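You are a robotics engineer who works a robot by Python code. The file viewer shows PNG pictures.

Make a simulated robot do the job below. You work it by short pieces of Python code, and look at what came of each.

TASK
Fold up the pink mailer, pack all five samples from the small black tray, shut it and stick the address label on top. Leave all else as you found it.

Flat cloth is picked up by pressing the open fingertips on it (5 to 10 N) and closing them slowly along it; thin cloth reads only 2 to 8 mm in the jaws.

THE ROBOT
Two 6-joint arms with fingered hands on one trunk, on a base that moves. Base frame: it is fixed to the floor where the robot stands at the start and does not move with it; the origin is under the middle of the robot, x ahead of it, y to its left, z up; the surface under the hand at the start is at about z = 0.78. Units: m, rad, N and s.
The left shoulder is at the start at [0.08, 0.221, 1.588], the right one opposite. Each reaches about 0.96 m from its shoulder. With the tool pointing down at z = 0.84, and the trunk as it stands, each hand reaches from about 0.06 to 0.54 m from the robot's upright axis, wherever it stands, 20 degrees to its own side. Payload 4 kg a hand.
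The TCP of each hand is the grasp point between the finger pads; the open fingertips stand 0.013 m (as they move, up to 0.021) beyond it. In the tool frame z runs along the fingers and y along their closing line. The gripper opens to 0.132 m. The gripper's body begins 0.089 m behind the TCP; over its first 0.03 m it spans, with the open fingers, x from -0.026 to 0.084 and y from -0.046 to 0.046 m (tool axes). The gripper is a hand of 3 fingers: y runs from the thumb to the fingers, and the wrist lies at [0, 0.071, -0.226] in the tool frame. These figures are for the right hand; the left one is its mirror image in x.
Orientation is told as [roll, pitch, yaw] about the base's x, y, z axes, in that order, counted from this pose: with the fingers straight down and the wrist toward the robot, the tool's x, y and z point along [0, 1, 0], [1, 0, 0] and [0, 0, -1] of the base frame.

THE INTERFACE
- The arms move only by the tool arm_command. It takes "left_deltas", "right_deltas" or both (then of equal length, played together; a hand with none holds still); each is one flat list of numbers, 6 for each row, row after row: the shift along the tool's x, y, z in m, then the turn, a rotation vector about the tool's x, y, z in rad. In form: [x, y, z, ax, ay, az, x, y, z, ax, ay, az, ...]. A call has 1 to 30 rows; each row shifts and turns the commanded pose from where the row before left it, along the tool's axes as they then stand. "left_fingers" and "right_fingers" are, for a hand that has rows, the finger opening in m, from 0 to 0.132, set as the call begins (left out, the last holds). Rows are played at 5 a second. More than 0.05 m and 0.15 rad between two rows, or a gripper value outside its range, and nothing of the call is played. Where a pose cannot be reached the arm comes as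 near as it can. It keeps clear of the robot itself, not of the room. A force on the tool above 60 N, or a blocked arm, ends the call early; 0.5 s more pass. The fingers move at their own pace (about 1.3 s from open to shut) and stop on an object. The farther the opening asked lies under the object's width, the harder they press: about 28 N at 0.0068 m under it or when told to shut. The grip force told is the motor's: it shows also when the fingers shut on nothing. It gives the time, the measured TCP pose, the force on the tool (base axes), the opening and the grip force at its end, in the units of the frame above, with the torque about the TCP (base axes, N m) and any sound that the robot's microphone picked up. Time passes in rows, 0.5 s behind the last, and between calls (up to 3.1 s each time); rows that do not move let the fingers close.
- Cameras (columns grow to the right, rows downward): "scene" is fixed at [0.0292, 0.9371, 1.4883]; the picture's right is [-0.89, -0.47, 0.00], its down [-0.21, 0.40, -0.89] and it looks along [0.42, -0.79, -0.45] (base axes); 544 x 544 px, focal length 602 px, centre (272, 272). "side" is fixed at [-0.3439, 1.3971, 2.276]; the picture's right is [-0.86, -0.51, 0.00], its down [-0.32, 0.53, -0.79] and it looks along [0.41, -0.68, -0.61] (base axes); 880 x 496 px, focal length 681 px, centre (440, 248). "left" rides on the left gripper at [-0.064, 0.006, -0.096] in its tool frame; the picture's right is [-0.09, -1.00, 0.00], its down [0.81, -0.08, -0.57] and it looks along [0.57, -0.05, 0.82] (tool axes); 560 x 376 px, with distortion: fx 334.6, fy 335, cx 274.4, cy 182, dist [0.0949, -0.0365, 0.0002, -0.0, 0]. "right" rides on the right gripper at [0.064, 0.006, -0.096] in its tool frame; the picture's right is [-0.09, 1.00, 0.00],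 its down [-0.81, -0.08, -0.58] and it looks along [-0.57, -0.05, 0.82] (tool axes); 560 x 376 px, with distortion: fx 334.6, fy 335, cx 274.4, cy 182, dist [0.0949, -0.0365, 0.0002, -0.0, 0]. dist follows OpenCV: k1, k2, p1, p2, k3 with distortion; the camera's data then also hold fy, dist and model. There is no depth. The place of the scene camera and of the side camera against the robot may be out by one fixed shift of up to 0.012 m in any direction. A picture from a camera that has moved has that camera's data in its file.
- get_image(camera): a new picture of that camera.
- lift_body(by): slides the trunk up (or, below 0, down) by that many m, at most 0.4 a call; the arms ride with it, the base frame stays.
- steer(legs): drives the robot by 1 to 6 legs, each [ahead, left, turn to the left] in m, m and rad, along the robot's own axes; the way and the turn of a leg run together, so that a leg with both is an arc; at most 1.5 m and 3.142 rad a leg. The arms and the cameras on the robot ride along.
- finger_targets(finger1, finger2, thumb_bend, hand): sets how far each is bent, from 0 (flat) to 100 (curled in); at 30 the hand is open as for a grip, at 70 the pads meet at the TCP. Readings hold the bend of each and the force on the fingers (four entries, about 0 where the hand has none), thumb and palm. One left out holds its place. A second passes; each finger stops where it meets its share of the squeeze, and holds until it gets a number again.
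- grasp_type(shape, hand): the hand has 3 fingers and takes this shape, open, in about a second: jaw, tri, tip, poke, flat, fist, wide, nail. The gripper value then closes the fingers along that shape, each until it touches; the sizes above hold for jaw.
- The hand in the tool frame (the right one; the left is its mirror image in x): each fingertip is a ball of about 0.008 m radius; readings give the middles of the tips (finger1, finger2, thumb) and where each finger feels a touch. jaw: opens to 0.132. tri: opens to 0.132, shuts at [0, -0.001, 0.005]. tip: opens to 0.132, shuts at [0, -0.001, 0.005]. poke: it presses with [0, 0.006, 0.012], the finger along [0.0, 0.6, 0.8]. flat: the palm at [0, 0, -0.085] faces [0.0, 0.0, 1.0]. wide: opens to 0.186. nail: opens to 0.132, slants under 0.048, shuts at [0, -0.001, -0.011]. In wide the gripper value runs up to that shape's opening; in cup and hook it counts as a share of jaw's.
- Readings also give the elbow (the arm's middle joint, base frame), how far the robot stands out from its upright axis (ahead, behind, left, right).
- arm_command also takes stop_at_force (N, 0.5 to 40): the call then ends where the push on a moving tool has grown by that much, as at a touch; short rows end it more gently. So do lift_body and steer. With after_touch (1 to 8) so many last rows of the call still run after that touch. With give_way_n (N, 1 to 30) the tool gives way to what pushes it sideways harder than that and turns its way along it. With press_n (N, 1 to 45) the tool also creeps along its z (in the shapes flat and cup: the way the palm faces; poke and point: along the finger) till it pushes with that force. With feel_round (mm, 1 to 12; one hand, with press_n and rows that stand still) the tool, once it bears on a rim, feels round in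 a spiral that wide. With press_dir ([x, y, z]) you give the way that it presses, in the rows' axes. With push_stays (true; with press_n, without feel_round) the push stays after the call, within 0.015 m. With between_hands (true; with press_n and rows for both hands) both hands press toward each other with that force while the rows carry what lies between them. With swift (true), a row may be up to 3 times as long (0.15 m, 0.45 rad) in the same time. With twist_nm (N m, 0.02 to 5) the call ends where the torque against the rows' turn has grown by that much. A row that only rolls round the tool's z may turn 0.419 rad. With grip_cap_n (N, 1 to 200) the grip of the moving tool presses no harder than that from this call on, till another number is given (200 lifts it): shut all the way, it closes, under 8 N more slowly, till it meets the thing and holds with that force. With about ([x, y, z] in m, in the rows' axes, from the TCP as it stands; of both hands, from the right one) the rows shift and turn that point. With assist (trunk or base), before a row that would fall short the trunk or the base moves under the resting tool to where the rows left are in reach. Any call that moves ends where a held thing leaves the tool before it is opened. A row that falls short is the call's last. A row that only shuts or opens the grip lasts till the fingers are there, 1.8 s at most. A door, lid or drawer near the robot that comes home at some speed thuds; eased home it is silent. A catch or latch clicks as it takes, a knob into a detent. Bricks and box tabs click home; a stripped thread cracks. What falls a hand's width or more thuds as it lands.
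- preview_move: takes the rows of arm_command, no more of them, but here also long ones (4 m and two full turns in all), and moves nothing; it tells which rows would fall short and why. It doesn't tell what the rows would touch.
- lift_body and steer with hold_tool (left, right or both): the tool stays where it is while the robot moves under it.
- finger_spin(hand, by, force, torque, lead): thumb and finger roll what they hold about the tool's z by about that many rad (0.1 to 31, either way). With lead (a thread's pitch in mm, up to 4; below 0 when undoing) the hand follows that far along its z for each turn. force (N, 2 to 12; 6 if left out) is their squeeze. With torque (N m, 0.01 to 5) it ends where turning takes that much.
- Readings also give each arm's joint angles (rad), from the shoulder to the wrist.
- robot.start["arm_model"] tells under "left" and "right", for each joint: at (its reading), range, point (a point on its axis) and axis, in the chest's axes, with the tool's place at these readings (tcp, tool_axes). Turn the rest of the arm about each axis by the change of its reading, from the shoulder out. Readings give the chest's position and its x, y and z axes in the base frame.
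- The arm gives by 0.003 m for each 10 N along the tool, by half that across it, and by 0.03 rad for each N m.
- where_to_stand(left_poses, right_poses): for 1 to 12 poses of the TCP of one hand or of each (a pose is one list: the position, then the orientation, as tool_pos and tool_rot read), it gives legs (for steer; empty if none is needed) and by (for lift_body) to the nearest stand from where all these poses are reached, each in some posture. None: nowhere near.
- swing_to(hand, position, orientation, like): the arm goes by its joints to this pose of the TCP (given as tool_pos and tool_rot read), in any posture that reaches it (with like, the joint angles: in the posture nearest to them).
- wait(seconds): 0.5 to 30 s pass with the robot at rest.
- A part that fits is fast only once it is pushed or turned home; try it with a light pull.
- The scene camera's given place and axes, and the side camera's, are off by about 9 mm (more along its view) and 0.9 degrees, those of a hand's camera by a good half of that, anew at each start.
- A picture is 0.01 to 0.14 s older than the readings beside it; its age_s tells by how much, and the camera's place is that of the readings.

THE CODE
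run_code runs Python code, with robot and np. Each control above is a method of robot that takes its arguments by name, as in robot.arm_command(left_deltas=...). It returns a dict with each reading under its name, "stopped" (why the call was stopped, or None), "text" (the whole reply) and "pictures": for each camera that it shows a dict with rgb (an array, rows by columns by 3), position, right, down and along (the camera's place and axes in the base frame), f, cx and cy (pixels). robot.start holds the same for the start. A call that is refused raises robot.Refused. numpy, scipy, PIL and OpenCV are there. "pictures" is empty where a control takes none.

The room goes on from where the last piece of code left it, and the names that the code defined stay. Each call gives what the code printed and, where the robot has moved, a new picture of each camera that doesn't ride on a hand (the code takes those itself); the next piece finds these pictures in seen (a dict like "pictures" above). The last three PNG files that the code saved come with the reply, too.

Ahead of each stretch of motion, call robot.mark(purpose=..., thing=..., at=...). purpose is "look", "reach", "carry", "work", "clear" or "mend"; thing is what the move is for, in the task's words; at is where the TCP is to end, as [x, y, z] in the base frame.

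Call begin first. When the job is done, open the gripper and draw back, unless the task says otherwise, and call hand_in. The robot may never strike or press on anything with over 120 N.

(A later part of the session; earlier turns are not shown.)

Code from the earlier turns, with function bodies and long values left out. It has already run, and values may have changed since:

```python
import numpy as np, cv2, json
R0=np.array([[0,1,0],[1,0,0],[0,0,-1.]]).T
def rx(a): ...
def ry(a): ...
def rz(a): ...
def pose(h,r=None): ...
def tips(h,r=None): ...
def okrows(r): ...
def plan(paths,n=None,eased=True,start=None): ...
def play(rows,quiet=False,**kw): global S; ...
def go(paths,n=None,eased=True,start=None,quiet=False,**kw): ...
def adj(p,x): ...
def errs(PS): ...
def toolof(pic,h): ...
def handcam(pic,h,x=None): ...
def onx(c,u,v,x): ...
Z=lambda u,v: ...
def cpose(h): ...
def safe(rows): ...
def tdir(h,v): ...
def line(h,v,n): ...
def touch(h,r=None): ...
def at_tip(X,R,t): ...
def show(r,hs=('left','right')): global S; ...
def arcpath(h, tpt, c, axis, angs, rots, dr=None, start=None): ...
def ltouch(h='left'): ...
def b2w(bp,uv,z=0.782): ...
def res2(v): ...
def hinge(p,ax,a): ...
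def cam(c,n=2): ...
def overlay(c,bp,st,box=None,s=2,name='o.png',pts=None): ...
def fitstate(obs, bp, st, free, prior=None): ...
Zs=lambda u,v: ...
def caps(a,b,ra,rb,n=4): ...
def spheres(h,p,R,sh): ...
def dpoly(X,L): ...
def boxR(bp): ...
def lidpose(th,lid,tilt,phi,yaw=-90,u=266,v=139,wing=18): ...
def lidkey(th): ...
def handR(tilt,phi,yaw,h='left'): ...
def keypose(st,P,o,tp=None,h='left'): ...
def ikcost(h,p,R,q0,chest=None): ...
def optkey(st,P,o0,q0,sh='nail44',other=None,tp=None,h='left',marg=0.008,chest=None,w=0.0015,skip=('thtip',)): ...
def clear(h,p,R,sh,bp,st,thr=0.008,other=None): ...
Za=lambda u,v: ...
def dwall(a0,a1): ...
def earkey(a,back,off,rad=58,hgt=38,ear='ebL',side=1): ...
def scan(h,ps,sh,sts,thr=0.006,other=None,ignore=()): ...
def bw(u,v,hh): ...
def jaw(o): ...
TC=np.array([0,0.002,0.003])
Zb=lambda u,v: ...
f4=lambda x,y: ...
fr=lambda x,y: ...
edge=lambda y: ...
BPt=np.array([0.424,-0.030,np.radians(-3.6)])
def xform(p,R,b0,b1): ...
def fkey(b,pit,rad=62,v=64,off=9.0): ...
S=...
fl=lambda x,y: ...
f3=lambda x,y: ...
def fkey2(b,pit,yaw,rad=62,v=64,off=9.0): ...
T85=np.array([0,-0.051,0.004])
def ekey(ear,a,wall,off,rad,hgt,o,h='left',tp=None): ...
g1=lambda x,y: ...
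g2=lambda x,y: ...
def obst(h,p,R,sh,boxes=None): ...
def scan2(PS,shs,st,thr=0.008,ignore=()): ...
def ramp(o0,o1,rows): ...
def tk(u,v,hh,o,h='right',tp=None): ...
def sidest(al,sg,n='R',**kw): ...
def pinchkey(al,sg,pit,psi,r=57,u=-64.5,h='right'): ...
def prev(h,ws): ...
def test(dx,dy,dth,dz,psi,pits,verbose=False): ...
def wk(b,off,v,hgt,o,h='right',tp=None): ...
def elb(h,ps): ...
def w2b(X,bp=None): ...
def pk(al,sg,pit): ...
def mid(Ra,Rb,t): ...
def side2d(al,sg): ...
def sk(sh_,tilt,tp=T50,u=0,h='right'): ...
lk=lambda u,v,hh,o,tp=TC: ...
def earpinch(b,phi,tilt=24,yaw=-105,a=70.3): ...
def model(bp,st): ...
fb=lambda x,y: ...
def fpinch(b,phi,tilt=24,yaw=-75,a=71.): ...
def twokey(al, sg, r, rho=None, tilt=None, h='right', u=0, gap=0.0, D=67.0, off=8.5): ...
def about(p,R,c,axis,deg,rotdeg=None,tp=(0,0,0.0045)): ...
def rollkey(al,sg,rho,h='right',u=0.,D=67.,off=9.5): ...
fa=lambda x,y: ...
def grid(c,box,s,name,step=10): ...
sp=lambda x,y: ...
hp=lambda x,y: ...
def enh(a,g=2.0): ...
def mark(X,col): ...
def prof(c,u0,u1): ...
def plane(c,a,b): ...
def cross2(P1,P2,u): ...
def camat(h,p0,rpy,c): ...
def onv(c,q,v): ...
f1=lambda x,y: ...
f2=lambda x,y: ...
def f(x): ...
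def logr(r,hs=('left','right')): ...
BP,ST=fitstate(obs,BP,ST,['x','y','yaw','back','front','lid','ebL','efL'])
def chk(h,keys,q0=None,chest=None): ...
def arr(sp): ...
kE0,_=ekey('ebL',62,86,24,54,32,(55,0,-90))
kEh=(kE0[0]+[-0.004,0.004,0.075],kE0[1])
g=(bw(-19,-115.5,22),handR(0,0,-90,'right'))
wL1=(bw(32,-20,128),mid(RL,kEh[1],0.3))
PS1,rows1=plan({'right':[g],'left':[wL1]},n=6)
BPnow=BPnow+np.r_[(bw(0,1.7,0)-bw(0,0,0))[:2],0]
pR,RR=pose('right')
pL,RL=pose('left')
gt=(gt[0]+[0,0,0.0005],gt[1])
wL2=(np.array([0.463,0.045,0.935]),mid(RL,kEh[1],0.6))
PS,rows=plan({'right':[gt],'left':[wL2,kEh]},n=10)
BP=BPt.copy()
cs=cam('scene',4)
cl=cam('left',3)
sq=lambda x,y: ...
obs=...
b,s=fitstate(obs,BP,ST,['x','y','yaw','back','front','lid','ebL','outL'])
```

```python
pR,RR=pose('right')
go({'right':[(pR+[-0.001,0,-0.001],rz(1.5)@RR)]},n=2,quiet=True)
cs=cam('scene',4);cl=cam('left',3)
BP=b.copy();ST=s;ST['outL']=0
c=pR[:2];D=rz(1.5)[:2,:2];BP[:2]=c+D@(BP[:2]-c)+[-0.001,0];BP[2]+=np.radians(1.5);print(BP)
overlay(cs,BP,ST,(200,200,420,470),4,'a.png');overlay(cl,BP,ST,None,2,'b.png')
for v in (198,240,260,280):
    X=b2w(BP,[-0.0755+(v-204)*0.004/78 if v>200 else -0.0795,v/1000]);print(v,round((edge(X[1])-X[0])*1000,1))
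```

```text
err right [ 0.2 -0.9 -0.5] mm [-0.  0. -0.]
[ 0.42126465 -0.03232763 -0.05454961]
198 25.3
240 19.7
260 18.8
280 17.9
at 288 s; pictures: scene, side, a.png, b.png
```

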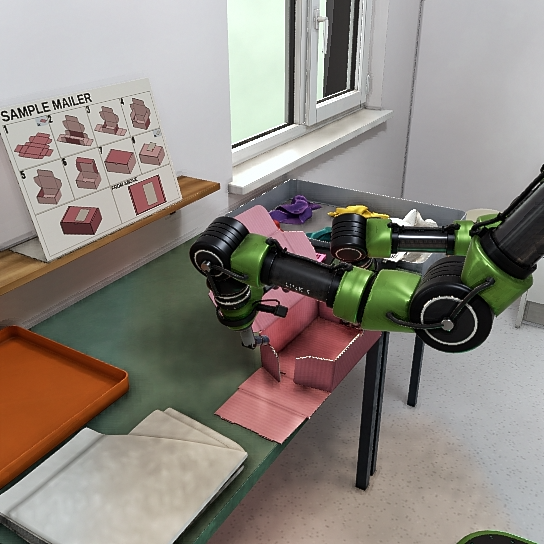

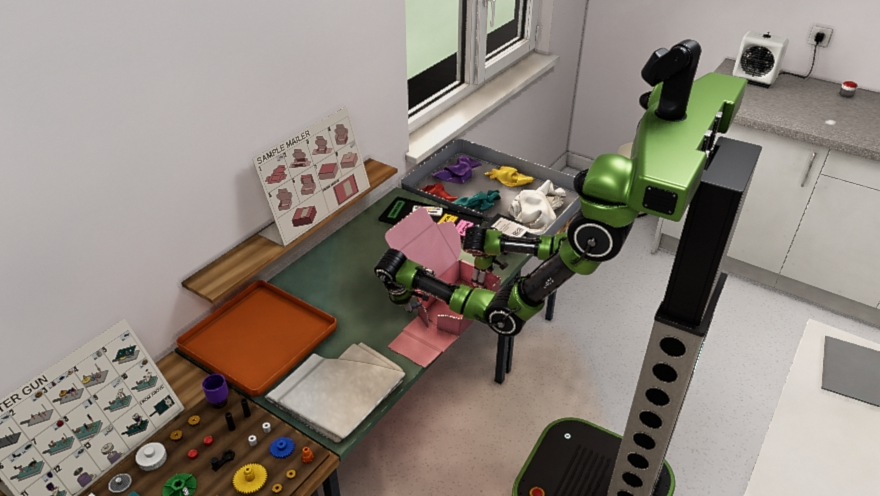

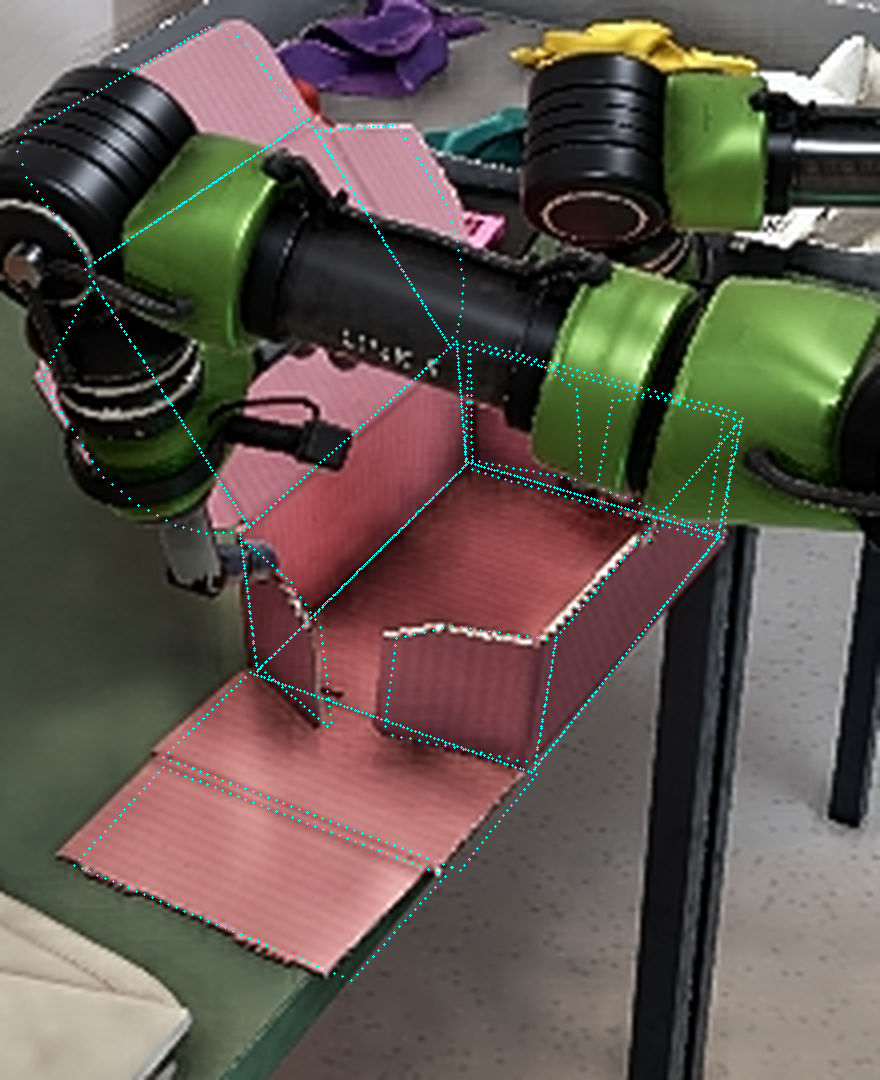

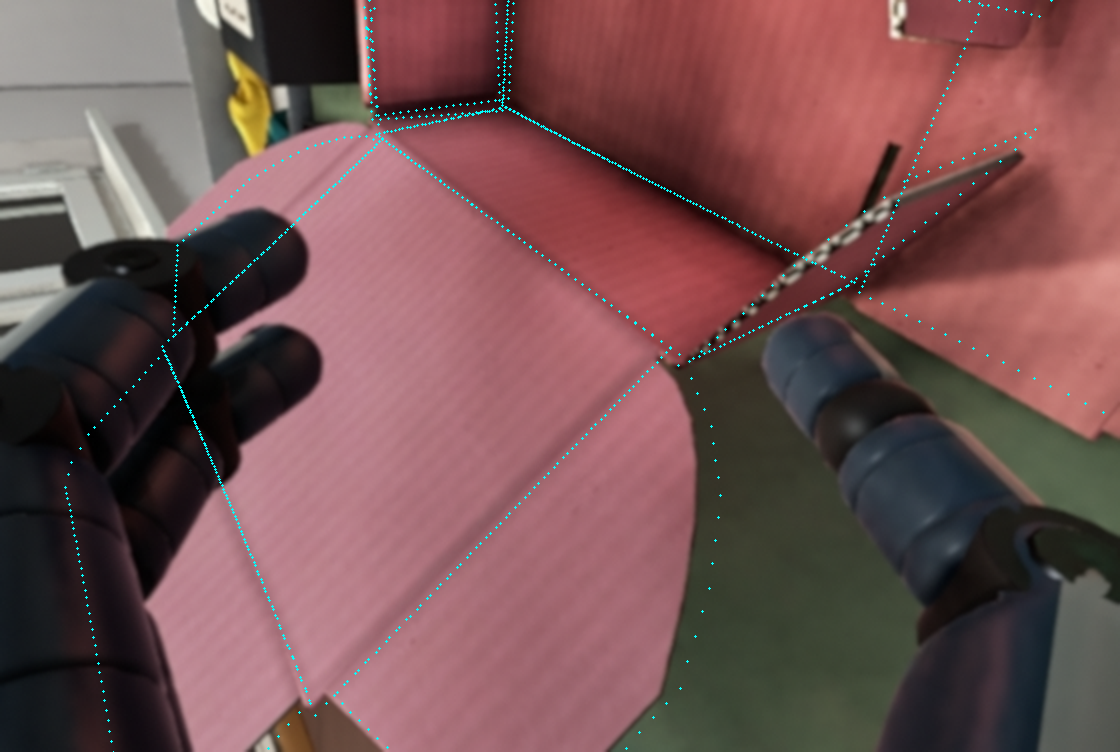

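```python
pR,RR=pose('right')
go({'right':[(pR+[-0.005,0,0.0005],rz(1.5)@RR)]},n=2)
cs=cam('scene',4);cl=cam('left',3)
overlay(cs,BP,ST,(200,200,420,470),4,'a.png');overlay(cl,BP,ST,None,2,'b.png');
```

```text
t 289.1 stopped None
right pos [0.3905, -0.1454, 0.8033] rot [-0.1 -0.4 89.5] F [-0.7, -0.5, 0.3] T [0.03, 0.0, -0.02] open 0.0071 grip 15.5
    ff [7.5, 7.5, 0.0, 0.0, 14.9, 0.1] bend [68.0, 69.0, 68.0] q [-0.318, 0.223, 0.0, 1.318, -0.661, -1.754, -1.293]
    tips [[0.3789, -0.1346, 0.798], [0.4025, -0.1357, 0.7984], [0.3909, -0.1549, 0.7999]] touch [array([ 0.3789, -0.1396,  0.7981]), array([ 0.4011, -0.1403,  0.7988]), array([ 0.3904, -0.1495,  0.7998])]
  > stops so far: 1, the hardest at 66 N
  err right [-0.9 -0.2  0.2] mm [0.1 0.1 0.2]
at 289 s; pictures: scene, side, a.png, b.png
```

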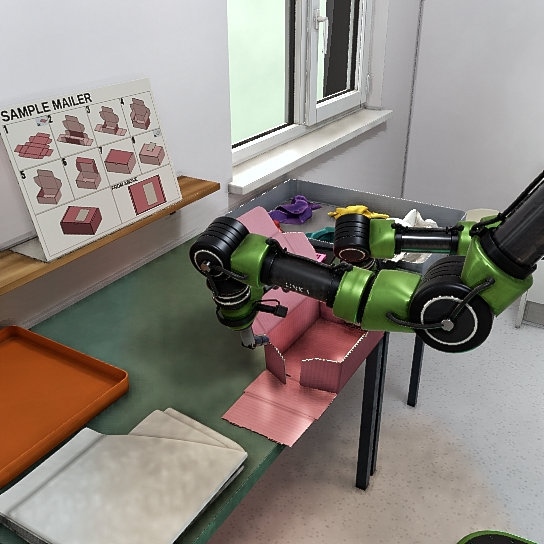

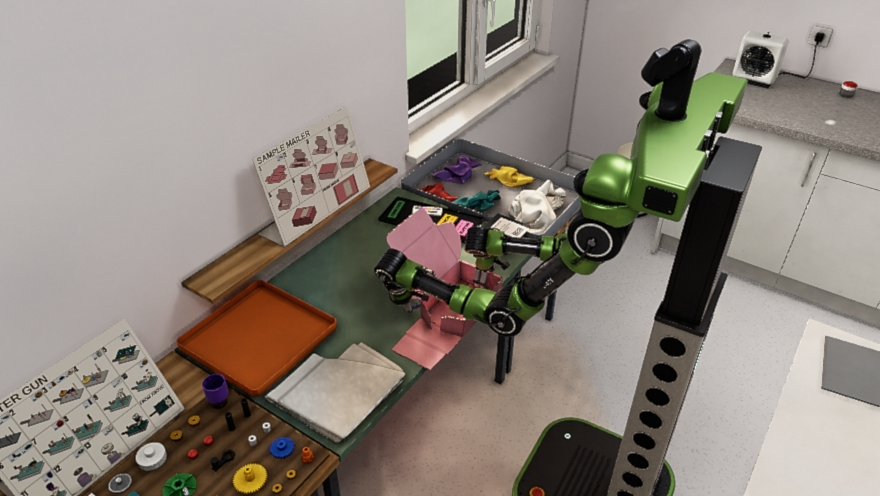

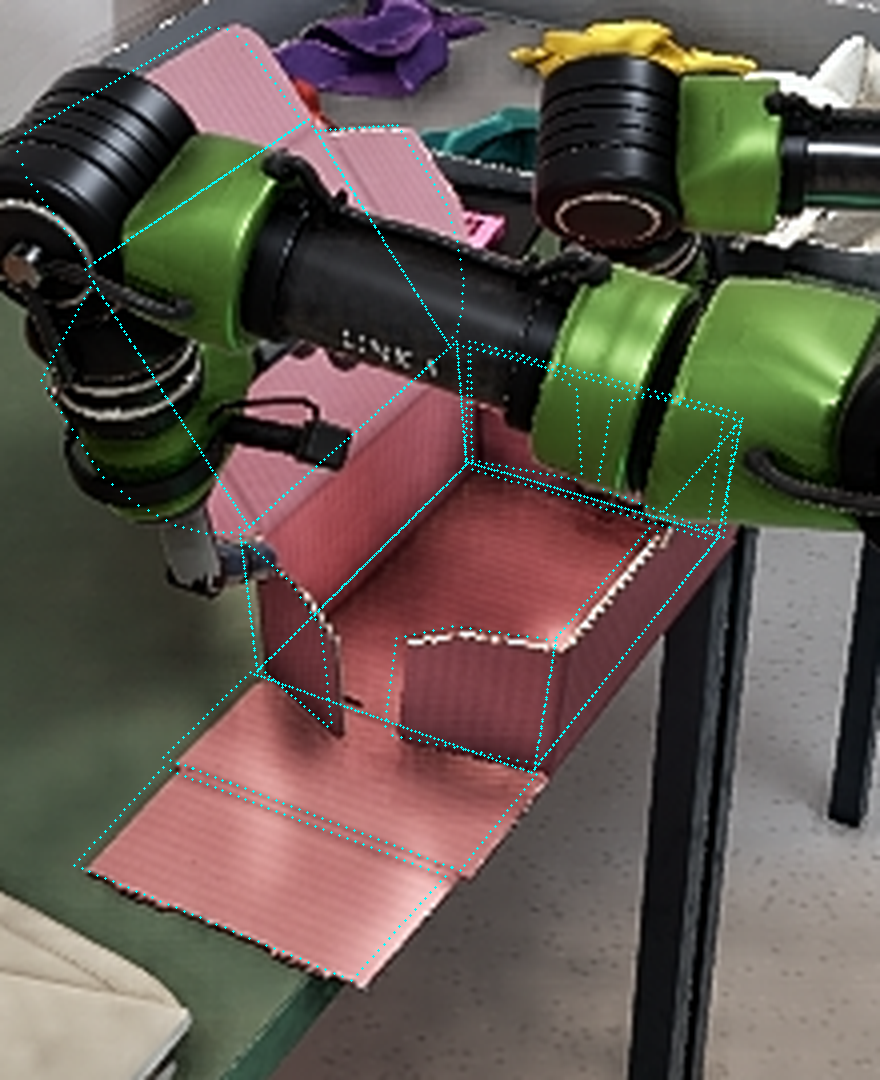

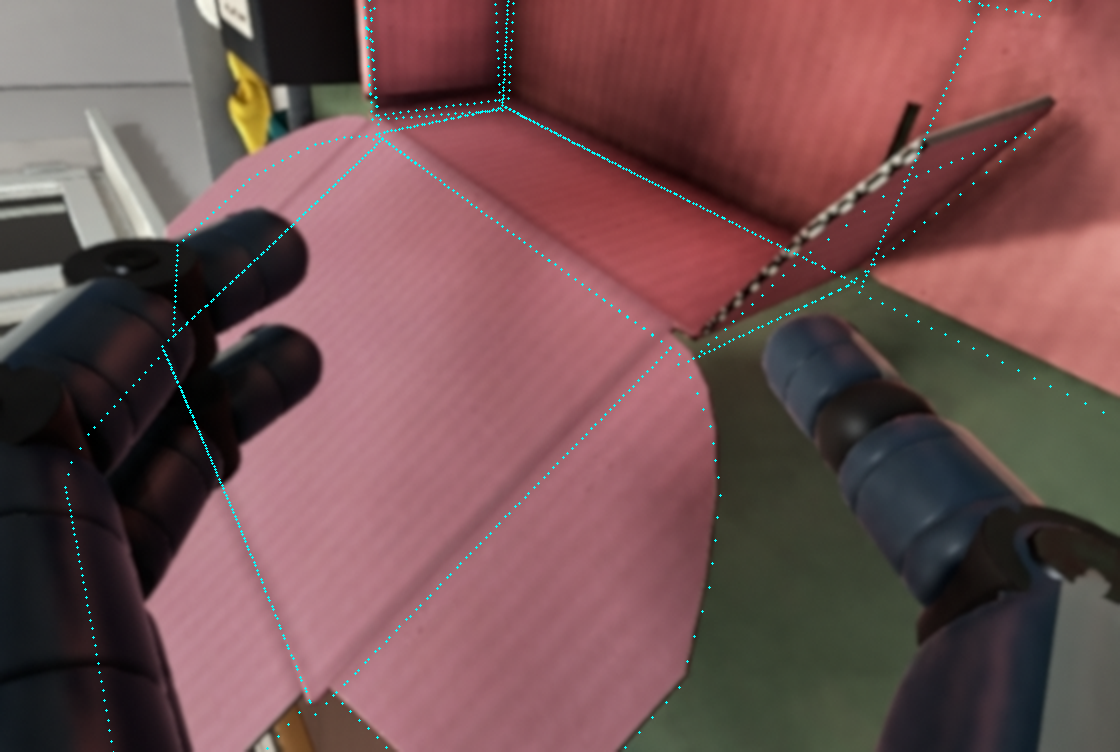

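```python
obs=[(cs,('outL',79.5,198),sq(176,764)),(cs,('outL',-79.5,198),sq(470,880)),(cs,('inL',-71.5,280),sq(364,989)),(cs,('inL',71.5,280),sq(88,871)),(cs,('front',-155.7,116),sq(566,648)),(cs,('outL',-79.5,119),sq(548,780)),
(cl,('lid',156,108),hp(672,330)),(cl,('lid',306.5,108),hp(308,702)),(cl,('floor',25,112.5),hp(913,104)),(cl,('ebL',85,189),hp(1050,100)),(cs,('efL',-138,189),sq(408,643))]
BP,ST=fitstate(obs,BP,ST,['x','y','yaw','back','front','lid','ebL','efL'])
pR,RR=pose('right')
RF=boxR(BP)@rx(20)@ry(-10)@R0
kF=(at_tip(bw(12,-42,16),RF,TC),RF)
w1=(pR+[0,0,0.075],RR);w2=(bw(-5,-85,112),mid(RR,RF,0.4));w3=(at_tip(bw(8,-50,70),RF,TC),mid(RR,RF,0.92))
PS,rows=plan({'right':[w1,w2,w3,kF]},n=18)
print(len(rows['right']),[round(float(w2b(p,BP)[2])) for p,_ in PS['right']])
scan2(PS,{'right':lambda i:jaw(0.028) if i<7 else jaw(max(0,0.028-0.012*(i-7))),'left':'jaw85'},ST,thr=0.008)
print(safe(rows))
```

```text
bp [ 0.4144 -0.0319] -3.4 {'back': np.float64(83.8), 'lid': np.float64(-31.0), 'wingL': np.float64(3.2), 'ebL': np.float64(62.0), 'flap': np.float64(-5.2), 'ebR': 90.0, 'front': np.float64(85.7), 'efL': np.float64(72.6), 'efR': 90.0, 'outR': 90, 'spR': 90, 'inR': 90, 'tip': 0.0, 'outL': 0} res [0.1, -0.2, 0.9, -0.6, 1.0, -1.4, 0.7, -0.9, 0.4, -1.2, 0.6, 0.3, 1.6, -0.0, 0.2, -1.2, 2.2, 0.8, -0.9, 0.9, 0.1, 0.0]
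21 [23, 35, 58, 86, 100, 104, 107, 109, 111, 112, 112, 111, 109, 106, 102, 96, 89, 81, 72, 50, 30, 18]
  near: {('r', 'thtip', 'efR'): (4.0, 0), ('r', 'th', 'outR'): (6.9, 0), ('r', 'thtip', 'outR'): (1.0, 0), ('r', 'f1tip', 'inR'): (5.8, 2), ('r', 'f2tip', 'inR'): (7.1, 0), ('r', 'thtip', 'inR'): (7.5, 0), ('r', 'f1tip', 'spR'): (6.0, 3), ('r', 'f2tip', 'spR'): (7.4, 3), ('r', 'thtip', 'spR'): (2.3, 3), ('r', 'f2tip', 'table'): (4.0, 21)}
preview: right hand would fall short: row 7, 8, 9, 10, 11, 12, 13, 14, 15, 16, 17 (row 7: joint 5 at its end (1 is at the shoulder); short by 0.007 m and 0.105 rad; another posture of the arm reaches the last pose; with assist the robot looks for a place from which the rows are in reach)
right fingertips at the last pose, as now bent (base frame): [[0.435, -0.064, 0.799], [0.433, -0.086, 0.791], [0.413, -0.073, 0.793]]
False
at 289 s; pictures: scene, side
```

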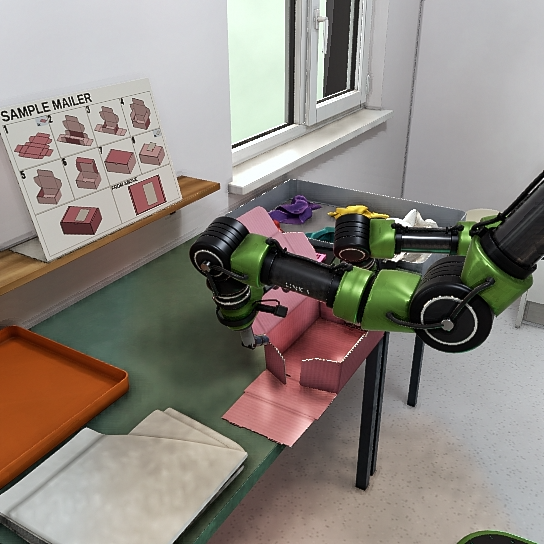

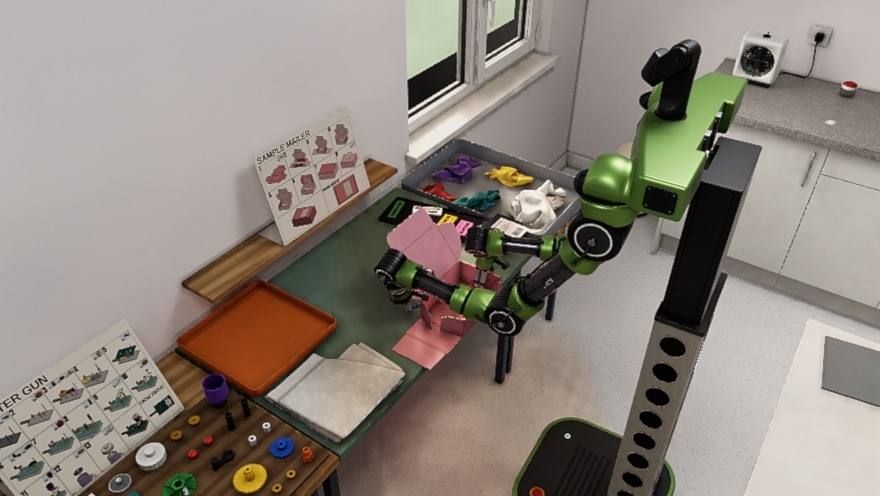

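```python
for dz in (0.0,0.05,0.08):
    ch=(np.array(S['chest position'])+[0,0,dz],np.array(S['chest axes']).T);print('dz',dz)
    keys=[((al,sg),pinchkey(al,sg,pit,15,55,h='left')[0]) for (al,sg),pit in zip([(0,0),(6,26),(7,44),(7,68),(8,96)],[65,70,75,82,90])]
    chk('left',keys,[0.3,0.2,0,1.5,0,-0.5,0],ch)
    RFh=boxR(BP)@rx(20)@ry(-18)@R0
    w2=(bw(-5,-85,108),mid(RR,RFh,0.45));w3=(at_tip(bw(10,-50,65),RFh,TC),mid(RR,RFh,0.95))
    chk('right',[('w1',w1),('w2',w2),('w3',w3),('F',kF),('top',tk(48,112,74,(66,0,-86),'right',TC))],None,ch)
```

```text
dz 0.0
(0, 0) err 0.0 q [ 0.26 -0.28  0.    1.6   0.28 -0.97 -0.7 ] elbow [ 11. 206.]
(6, 26) err 0.0 q [-0.11 -0.37  0.    1.75 -0.49 -0.92 -0.16] elbow [-24. 233.]
(7, 44) err 0.0 q [-0.31 -0.37  0.    1.71 -0.9  -1.    0.08] elbow [-21. 252.]
(7, 68) err 0.0 q [-0.49 -0.34  0.    1.6  -1.3  -1.15  0.17] elbow [ -5. 264.]
(8, 96) err 0.0 q [-0.62 -0.29  0.    1.44 -1.65 -1.3   0.07] elbow [ 18. 263.]
w1 err 0.0 q [-0.31  0.22  0.    1.53 -0.7  -1.92 -1.44] elbow [ 190. -182.]
w2 err 41.9 q [-0.19  0.23  0.    1.52 -0.23 -2.01 -0.76] elbow [ 195. -195.]
w3 err 0.0 q [-0.13  0.24  0.    1.41  0.38 -1.99  0.14] elbow [ 202. -202.]
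F err 0.0 q [-0.12  0.35  0.    1.1   0.42 -1.91  0.14] elbow [ 240. -198.]
top err 0.0 q [-0.23  0.39  0.    1.01  0.45 -1.26 -1.31] elbow [ 249. -178.]
dz 0.05
(0, 0) err 0.0 q [ 0.26 -0.22  0.    1.39  0.32 -0.82 -0.76] elbow [ 32. 212.]
(6, 26) err 0.0 q [-0.11 -0.32  0.    1.56 -0.55 -0.79 -0.06] elbow [ -6. 231.]
(7, 44) err 0.0 q [-0.3  -0.32  0.    1.52 -0.98 -0.92  0.22] elbow [ -2. 247.]
(7, 68) err 0.0 q [-0.49 -0.27  0.    1.39 -1.36 -1.12  0.33] elbow [ 17. 253.]
(8, 96) err 0.0 q [-0.62 -0.2   0.    1.19 -1.69 -1.32  0.23] elbow [ 44. 245.]
w1 err 0.0 q [-0.31  0.22  0.    1.39 -0.67 -1.81 -1.34] elbow [ 190. -182.]
w2 err 12.6 q [-0.2   0.29  0.    1.33 -0.23 -2.01 -0.71] elbow [ 217. -189.]
w3 err 0.0 q [-0.13  0.26  0.    1.24  0.36 -1.85  0.08] elbow [ 208. -201.]
F err 0.0 q [-0.12  0.42  0.    0.85  0.4  -1.74  0.06] elbow [ 261. -195.]
top err 0.0 q [-0.23  0.47  0.    0.73  0.48 -1.08 -1.41] elbow [ 275. -172.]
dz 0.08
(0, 0) err 0.0 q [ 0.26 -0.17  0.    1.24  0.35 -0.73 -0.8 ] elbow [ 49. 216.]
(6, 26) err 0.0 q [-0.11 -0.28  0.    1.43 -0.6  -0.72  0.01] elbow [  8. 230.]
(7, 44) err 0.0 q [-0.3  -0.27  0.    1.38 -1.04 -0.87  0.32] elbow [ 13. 242.]
(7, 68) err 0.0 q [-0.49 -0.22  0.    1.24 -1.41 -1.1   0.44] elbow [ 34. 244.]
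(8, 96) err 0.0 q [-0.62 -0.13  0.    1.01 -1.72 -1.34  0.35] elbow [ 65. 230.]
w1 err 0.0 q [-0.31  0.23  0.    1.29 -0.66 -1.73 -1.28] elbow [ 194. -180.]
w2 err 0.0 q [-0.21  0.32  0.    1.22 -0.22 -1.98 -0.68] elbow [ 227. -186.]
w3 err 0.0 q [-0.13  0.28  0.    1.12  0.35 -1.76  0.05] elbow [ 215. -200.]
F err 0.0 q [-0.12  0.49  0.    0.63  0.4  -1.61  0.01] elbow [ 284. -192.]
top err 0.0 q [-0.23  0.6   0.    0.4   0.55 -0.91 -1.53] elbow [ 312. -163.]
at 289 s; pictures: none, as the robot has not moved
```

```python
robot.mark(purpose='reach',thing='floor of the pink mailer, to hold it down',at=[float(x) for x in kF[0]])
r=play({'right':np.zeros((2,6))},right_fingers=0.032,quiet=True);print(r['right_opening'])
r=logr(robot.lift_body(by=0.055,hold_tool='left'))
pR,RR=pose('right')
RFh=boxR(BP)@rx(18)@ry(-24)@R0
w1=(bw(-19,-113,102),mid(RR,RFh,0.1));w2=(bw(-3,-85,106),ry(-6)@mid(RR,RFh,0.5));w3=(at_tip(bw(12,-50,65),RFh,TC),mid(RFh,RF,0.4))
PS,rows=plan({'right':[w1,w2,w3,kF]},n=15)
print(len(rows['right']),[round(float(w2b(p,BP)[2])) for p,_ in PS['right']])
scan2(PS,{'right':lambda i:jaw(0.032) if i<4 else jaw(max(0,0.032-0.012*(i-4))),'left':'jaw85'},ST,thr=0.008)
print(safe(rows))
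```

```text
0.0322
t 291.9 stopped None
left pos [0.4727, 0.1098, 0.9339] rot [ -0.3 -55.2 -93.3] F [-0.4, 0.3, 0.4] T [-0.02, -0.04, 0.01] open 0.0856 grip 0.1
    ff [0.1, 0.1, 0.0, 0.0, 0.0, 0.0] bend [44.0, 44.0, 44.0] q [0.056, 0.426, 0.0, 1.136, 0.264, -1.595, -1.689]
    tips [[0.4591, 0.077, 0.9715], [0.4826, 0.0761, 0.9718], [0.4742, 0.1343, 0.889]] touch None
right pos [0.3922, -0.1463, 0.8549] rot [-0.1 -0.3 89.4] F [-0.5, 0.0, 0.1] T [-0.01, 0.03, -0.01] open 0.0325 grip 0.0
    ff [0.1, 0.0, 0.1, 0.1, 0.0, 0.1] bend [61.0, 61.0, 60.0] q [-0.316, 0.223, 0.0, 1.321, -0.663, -1.754, -1.295]
    tips [[0.3795, -0.1219, 0.8499], [0.4051, -0.1218, 0.8502], [0.3915, -0.1715, 0.8508]] touch None
  > stops so far: 1, the hardest at 66 N
22 [75, 80, 90, 100, 103, 104, 105, 105, 106, 106, 106, 106, 105, 103, 99, 95, 89, 83, 74, 66, 47, 28, 18]
  near: {('r', 'thtip', 'efR'): (7.6, 0), ('r', 'thtip', 'outR'): (3.9, 1), ('r', 'thtip', 'spR'): (3.9, 1), ('r', 'f1tip', 'inR'): (7.2, 0), ('r', 'f2tip', 'table'): (4.0, 22)}
True
at 292 s; pictures: scene, side
```

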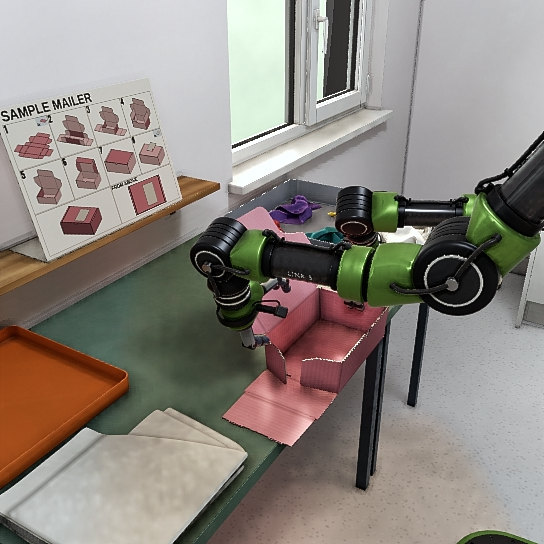

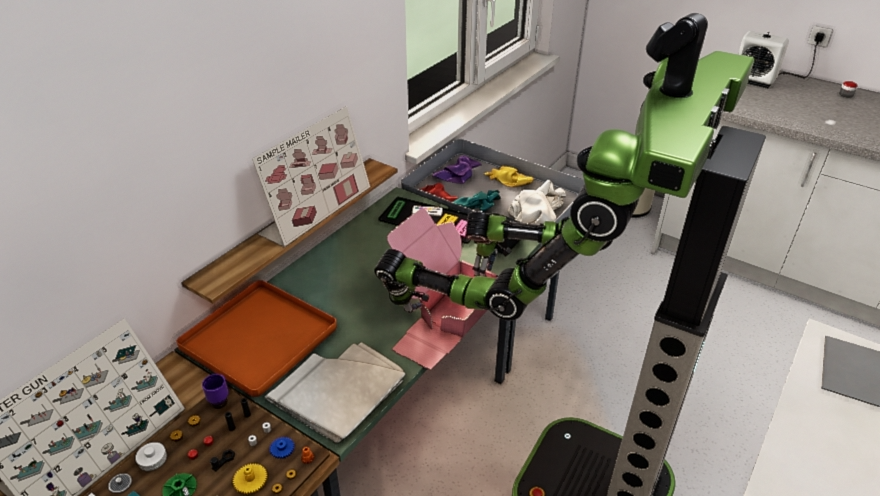

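```python
kE0,_=ekey('ebL',62,84,20,54,32,(55,0,-90))
kF=(kF[0]+[0,0,0.002],RF)
PS,rows=plan({'right':[w1,w2,w3,kF],'left':[kE0]},n=22)
scan2(PS,{'right':lambda i:jaw(0.032) if i<4 else jaw(max(0,0.032-0.012*(i-4))),'left':'jaw85'},ST,thr=0.008)
if safe(rows):
    r=play({h:v[:4] for h,v in rows.items()},quiet=True)
    if not r['stopped']: r=play({h:v[4:] for h,v in rows.items()},right_fingers=0.0,grip_cap_n=28)
    if not r['stopped']:
        pR,RR=pose('right')
        robot.mark(purpose='work',thing='floor of the pink mailer, held down',at=[float(x) for x in pR])
        r=play({'right':np.zeros((4,6))},press_n=20,press_dir=[float(x) for x in RR.T@np.array([0,0,-1.])],push_stays=True)
cs=cam('scene',4);cl=cam('left',3)
overlay(cs,BP,ST,(200,200,420,470),4,'a.png');overlay(cl,BP,ST,None,2,'b.png');
```

```text
near: {('r', 'thtip', 'efR'): (7.6, 0), ('r', 'thtip', 'outR'): (3.9, 1), ('r', 'thtip', 'spR'): (3.9, 1), ('r', 'f1tip', 'inR'): (7.2, 0), ('r', 'f2tip', 'table'): (6.0, 22)}
t 297.8 stopped None
right pos [0.4224, -0.0765, 0.8025] rot [19.9 -9.6 -7. ] F [-0.6, 0.5, 0.1] T [-0.02, -0.01, 0.03] open 0.0 grip 27.9
    ff [0.0, 0.0, 0.1, 0.0, 0.0, 0.0] bend [74.0, 74.0, 76.0] q [-0.127, 0.391, 0.0, 0.895, 0.4, -1.756, 0.08]
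    tips [[0.4237, -0.064, 0.8035], [0.4222, -0.0868, 0.7954], [0.4221, -0.0764, 0.8026]] touch None
left pos [0.4647, 0.0965, 0.8607] rot [  0.2 -55.  -93.7] F [-1.1, -0.3, 0.2] T [-0.02, 0.0, -0.02] open 0.0856 grip 0.0
    ff [0.0, 0.0, 0.0, 0.0, 0.0, 0.0] bend [44.0, 44.0, 44.0] q [0.035, 0.452, 0.0, 0.876, 0.265, -1.356, -1.731]
    tips [[0.451, 0.0635, 0.8981], [0.4745, 0.0627, 0.8985], [0.4664, 0.1211, 0.8158]] touch None
  > stops so far: 1, the hardest at 66 N
t 298.9 stopped None
right pos [0.4256, -0.0738, 0.7977] rot [ 19.9 -10.   -7. ] F [1.6, 1.6, 17.9] T [-0.15, 0.08, -0.01] open 0.0 grip 28.1
    ff [0.1, 29.4, 0.0, 0.0, 0.1, 0.1] bend [74.0, 76.0, 76.0] q [-0.127, 0.419, 0.0, 0.834, 0.394, -1.717, 0.065]
    tips [[0.4269, -0.0613, 0.7987], [0.4213, -0.0845, 0.7936], [0.4258, -0.0746, 0.7979]] touch [None, array([ 0.4213, -0.0833,  0.7884]), None]
  > stops so far: 1, the hardest at 66 N
at 299 s; pictures: scene, side, a.png, b.png
```

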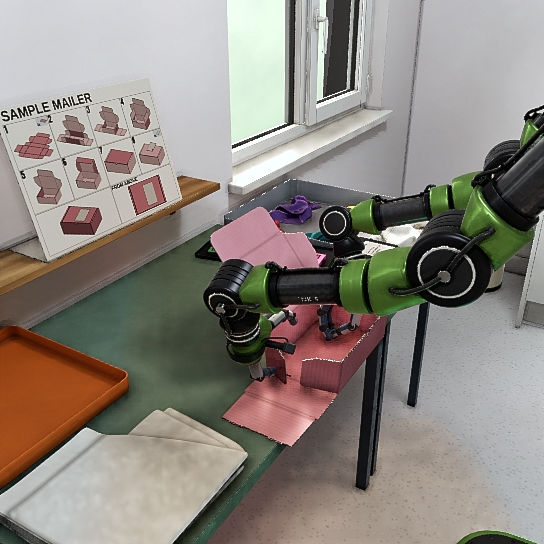

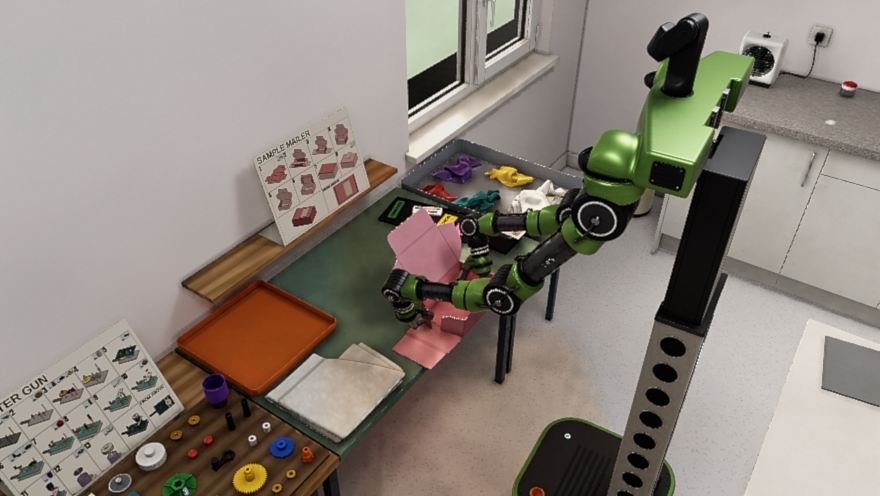

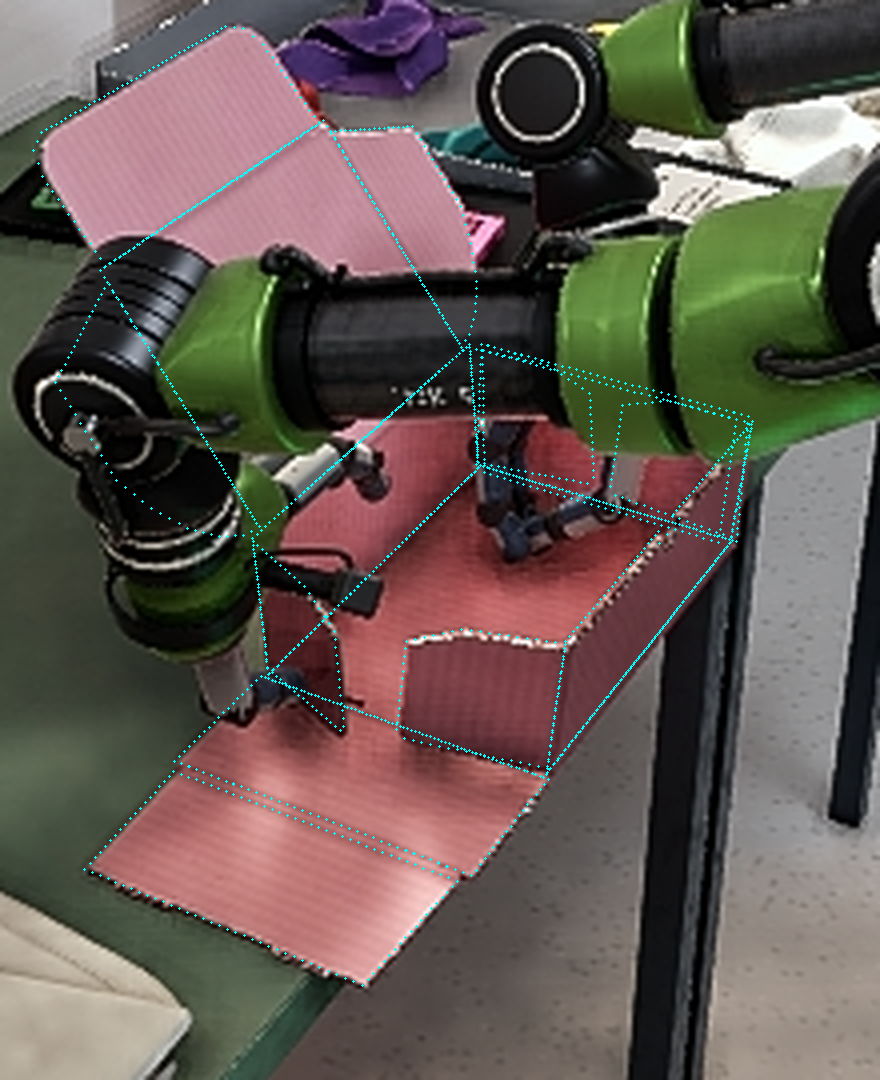

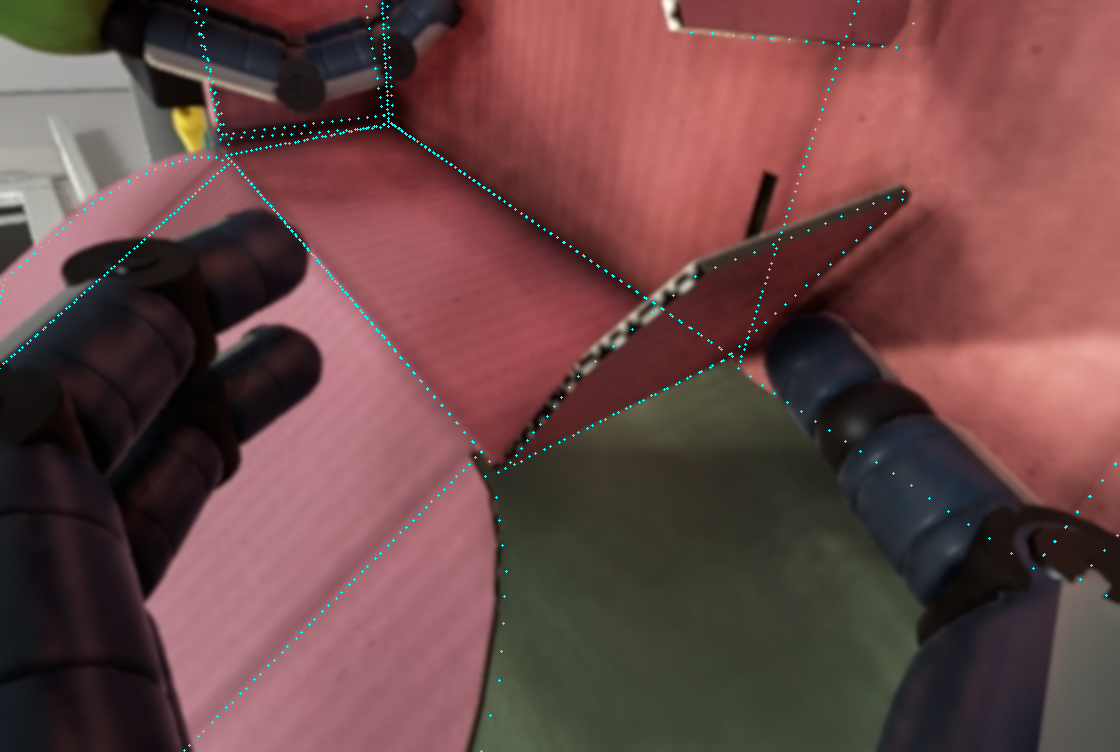

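```python
ks=[ekey('ebL',a,84,9,54,31,(55,0,yw)) for a,yw in [(66,-90),(90,-90),(115,-90),(140,-89)]]
PS,rows=plan({'left':[k for k,_ in ks]},n=9)
ks2=[ekey('ebL',a,84,9,54,31,(55,0,yw)) for a,yw in [(155,-88),(170,-87)]]
PS2,rows2=plan({'left':[k for k,_ in ks2]},n=6,eased=False,start={'left':ks[-1][0]})
scan2({'left':PS['left']+PS2['left']},{'left':'jaw85','right':'jaw0'},ST,thr=0.008,ignore=('ebL',))
robot.mark(purpose='work',thing='back-left ear of the pink mailer',at=[float(x) for x in ks2[-1][0][0]])
if safe({'left':np.vstack([rows['left'],rows2['left']])}):
    r=play(rows)
    if not r['stopped']: r=play(rows2,stop_at_force=6)
cl=cam('left',3);overlay(cl,BP,dict(ST,ebL=170),None,2,'b.png');print(np.round(w2b(tips('left')[2],BP),1))
```

```text
near: {}
t 302.0 stopped None
left pos [0.4578, 0.0197, 0.8605] rot [  0.1 -54.9 -92.5] F [0.1, 0.4, 0.4] T [0.05, 0.01, 0.02] open 0.0853 grip 0.0
    ff [0.1, 0.1, 0.0, 0.0, 0.8, 0.0] bend [44.0, 44.0, 44.0] q [-0.115, 0.431, 0.0, 0.908, 0.267, -1.326, -1.566]
    tips [[0.4448, -0.0136, 0.8979], [0.4683, -0.014, 0.8983], [0.4587, 0.0462, 0.8159]] touch [None, None, array([0.4642, 0.0403, 0.8153])]
  > stops so far: 1, the hardest at 66 N
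t 303.7 stopped None
left pos [0.4798, 0.0018, 0.8572] rot [ -0.3 -54.9 -89.8] F [-1.0, 0.5, -0.1] T [0.04, 0.07, 0.01] open 0.0851 grip 0.0
    ff [0.1, 0.1, 0.0, 0.1, 0.7, 0.1] bend [44.0, 44.0, 44.0] q [-0.143, 0.518, 0.0, 0.754, 0.272, -1.251, -1.517]
    tips [[0.4683, -0.032, 0.8946], [0.4918, -0.0315, 0.8949], [0.4792, 0.0274, 0.8131]] touch [None, None, array([0.488 , 0.0252, 0.8117])]
  > stops so far: 1, the hardest at 66 N
[61.2 63.1 33.1]
at 304 s; pictures: scene, side, b.png
```

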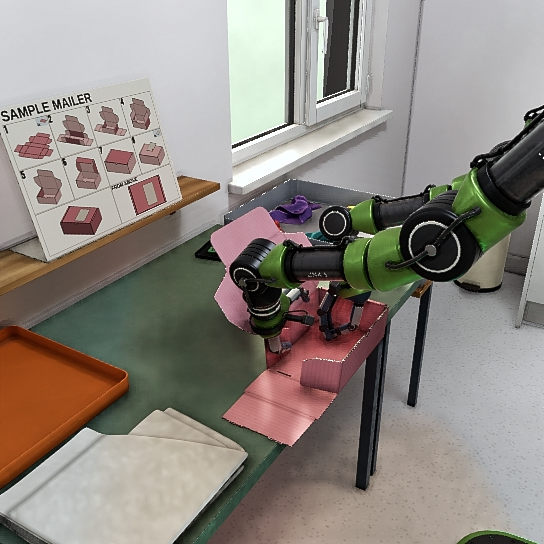

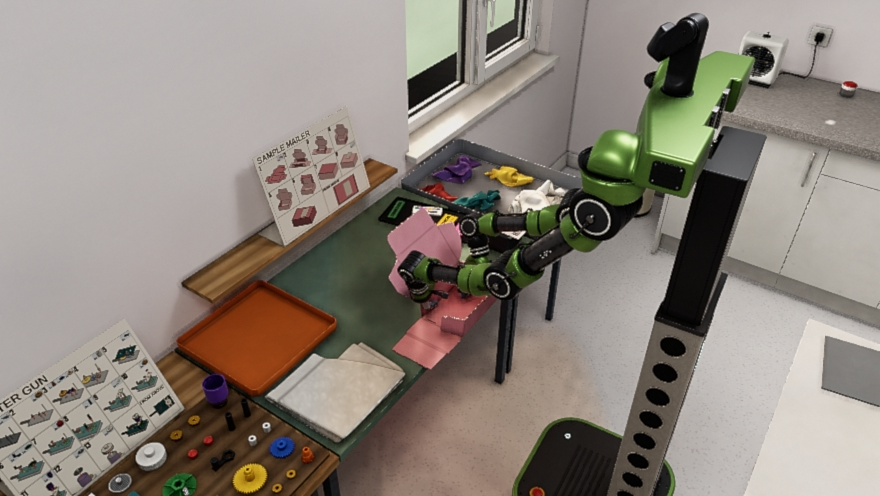

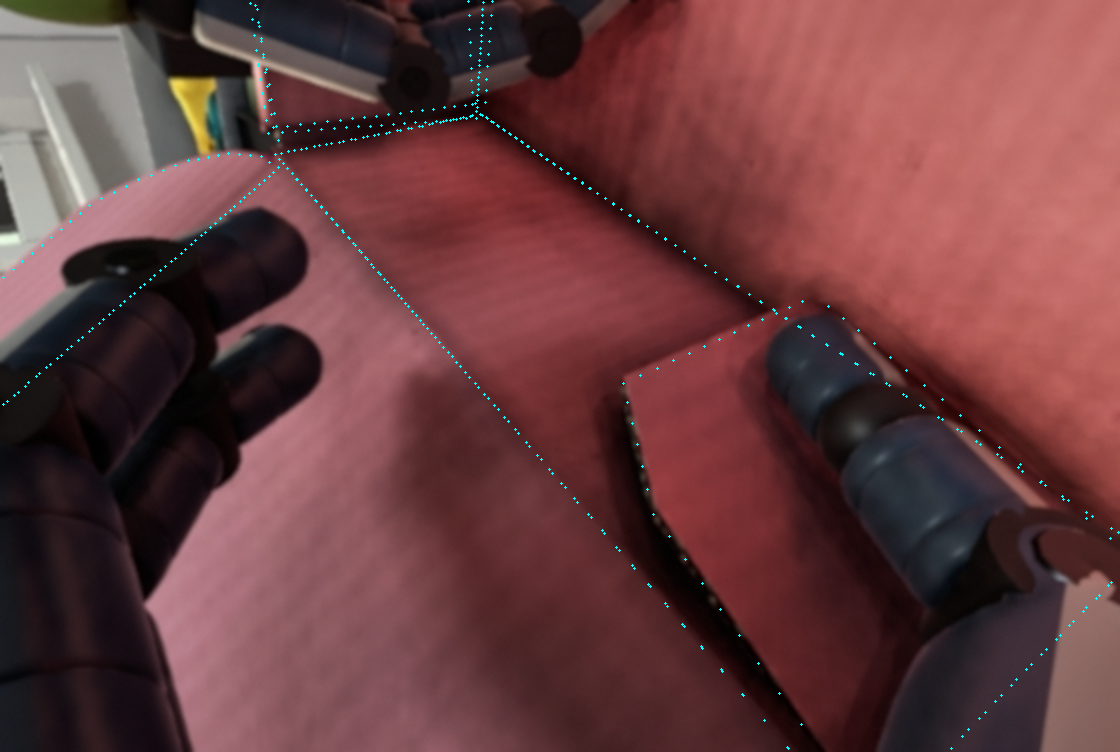

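```python
kb=[ekey('ebL',a,84,9,54,31,(55,0,yw))[0] for a,yw in [(150,-88),(120,-89),(95,-90),(78,-90)]]
kf0=ekey('efL',70,86,17,54,31,(55,0,-90))[0]
kmid=tk(2,156,33,(55,0,-90),'left',T85)
PSa,rowsa=plan({'left':kb+[kmid,kf0]},n=14)
scan2(PSa,{'left':'jaw85','right':'jaw0'},dict(ST,ebL=90),thr=0.006,ignore=('ebL',))
ks=[ekey('efL',a,86,9,54,31,(55,0,yw)) for a,yw in [(74,-90),(95,-90),(120,-91),(145,-92),(160,-94),(170,-95)]]
PS,rows=plan({'left':[k for k,_ in ks]},n=13,start={'left':kf0})
scan2(PS,{'left':'jaw85','right':'jaw0'},dict(ST,ebL=92),thr=0.006,ignore=('efL',))
robot.mark(purpose='work',thing='front-left ear of the pink mailer',at=[float(x) for x in ks[-1][0][0]])
if safe({'left':np.vstack([rowsa['left'],rows['left']])}):
    r=play({'left':np.vstack([rowsa['left'],rows['left']])})
cl=cam('left',3);overlay(cl,BP,dict(ST,ebL=92,efL=170),None,2,'b.png');print(np.round(w2b(tips('left')[2],BP),1))
cs=cam('scene',4);overlay(cs,BP,dict(ST,ebL=92,efL=170),(200,200,420,470),4,'a.png');
```

```text
near: {}
  near: {}
t 309.6 stopped None
left pos [0.354, 0.0119, 0.8571] rot [  0.3 -54.9 -99.1] F [0.7, 0.5, 0.7] T [0.03, -0.05, -0.02] open 0.0844 grip 0.1
    ff [0.0, 0.0, 0.1, 0.1, 0.8, 0.1] bend [44.0, 44.0, 45.0] q [-0.159, 0.155, 0.0, 1.292, 0.264, -1.447, -1.604]
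    tips [[0.3372, -0.0197, 0.8944], [0.3605, -0.0227, 0.8949], [0.3576, 0.0372, 0.813]] touch [None, None, array([0.3508, 0.037 , 0.8125])]
  > stops so far: 1, the hardest at 66 N
[-60.8  65.7  33. ]
at 310 s; pictures: scene, side, b.png, a.png
```

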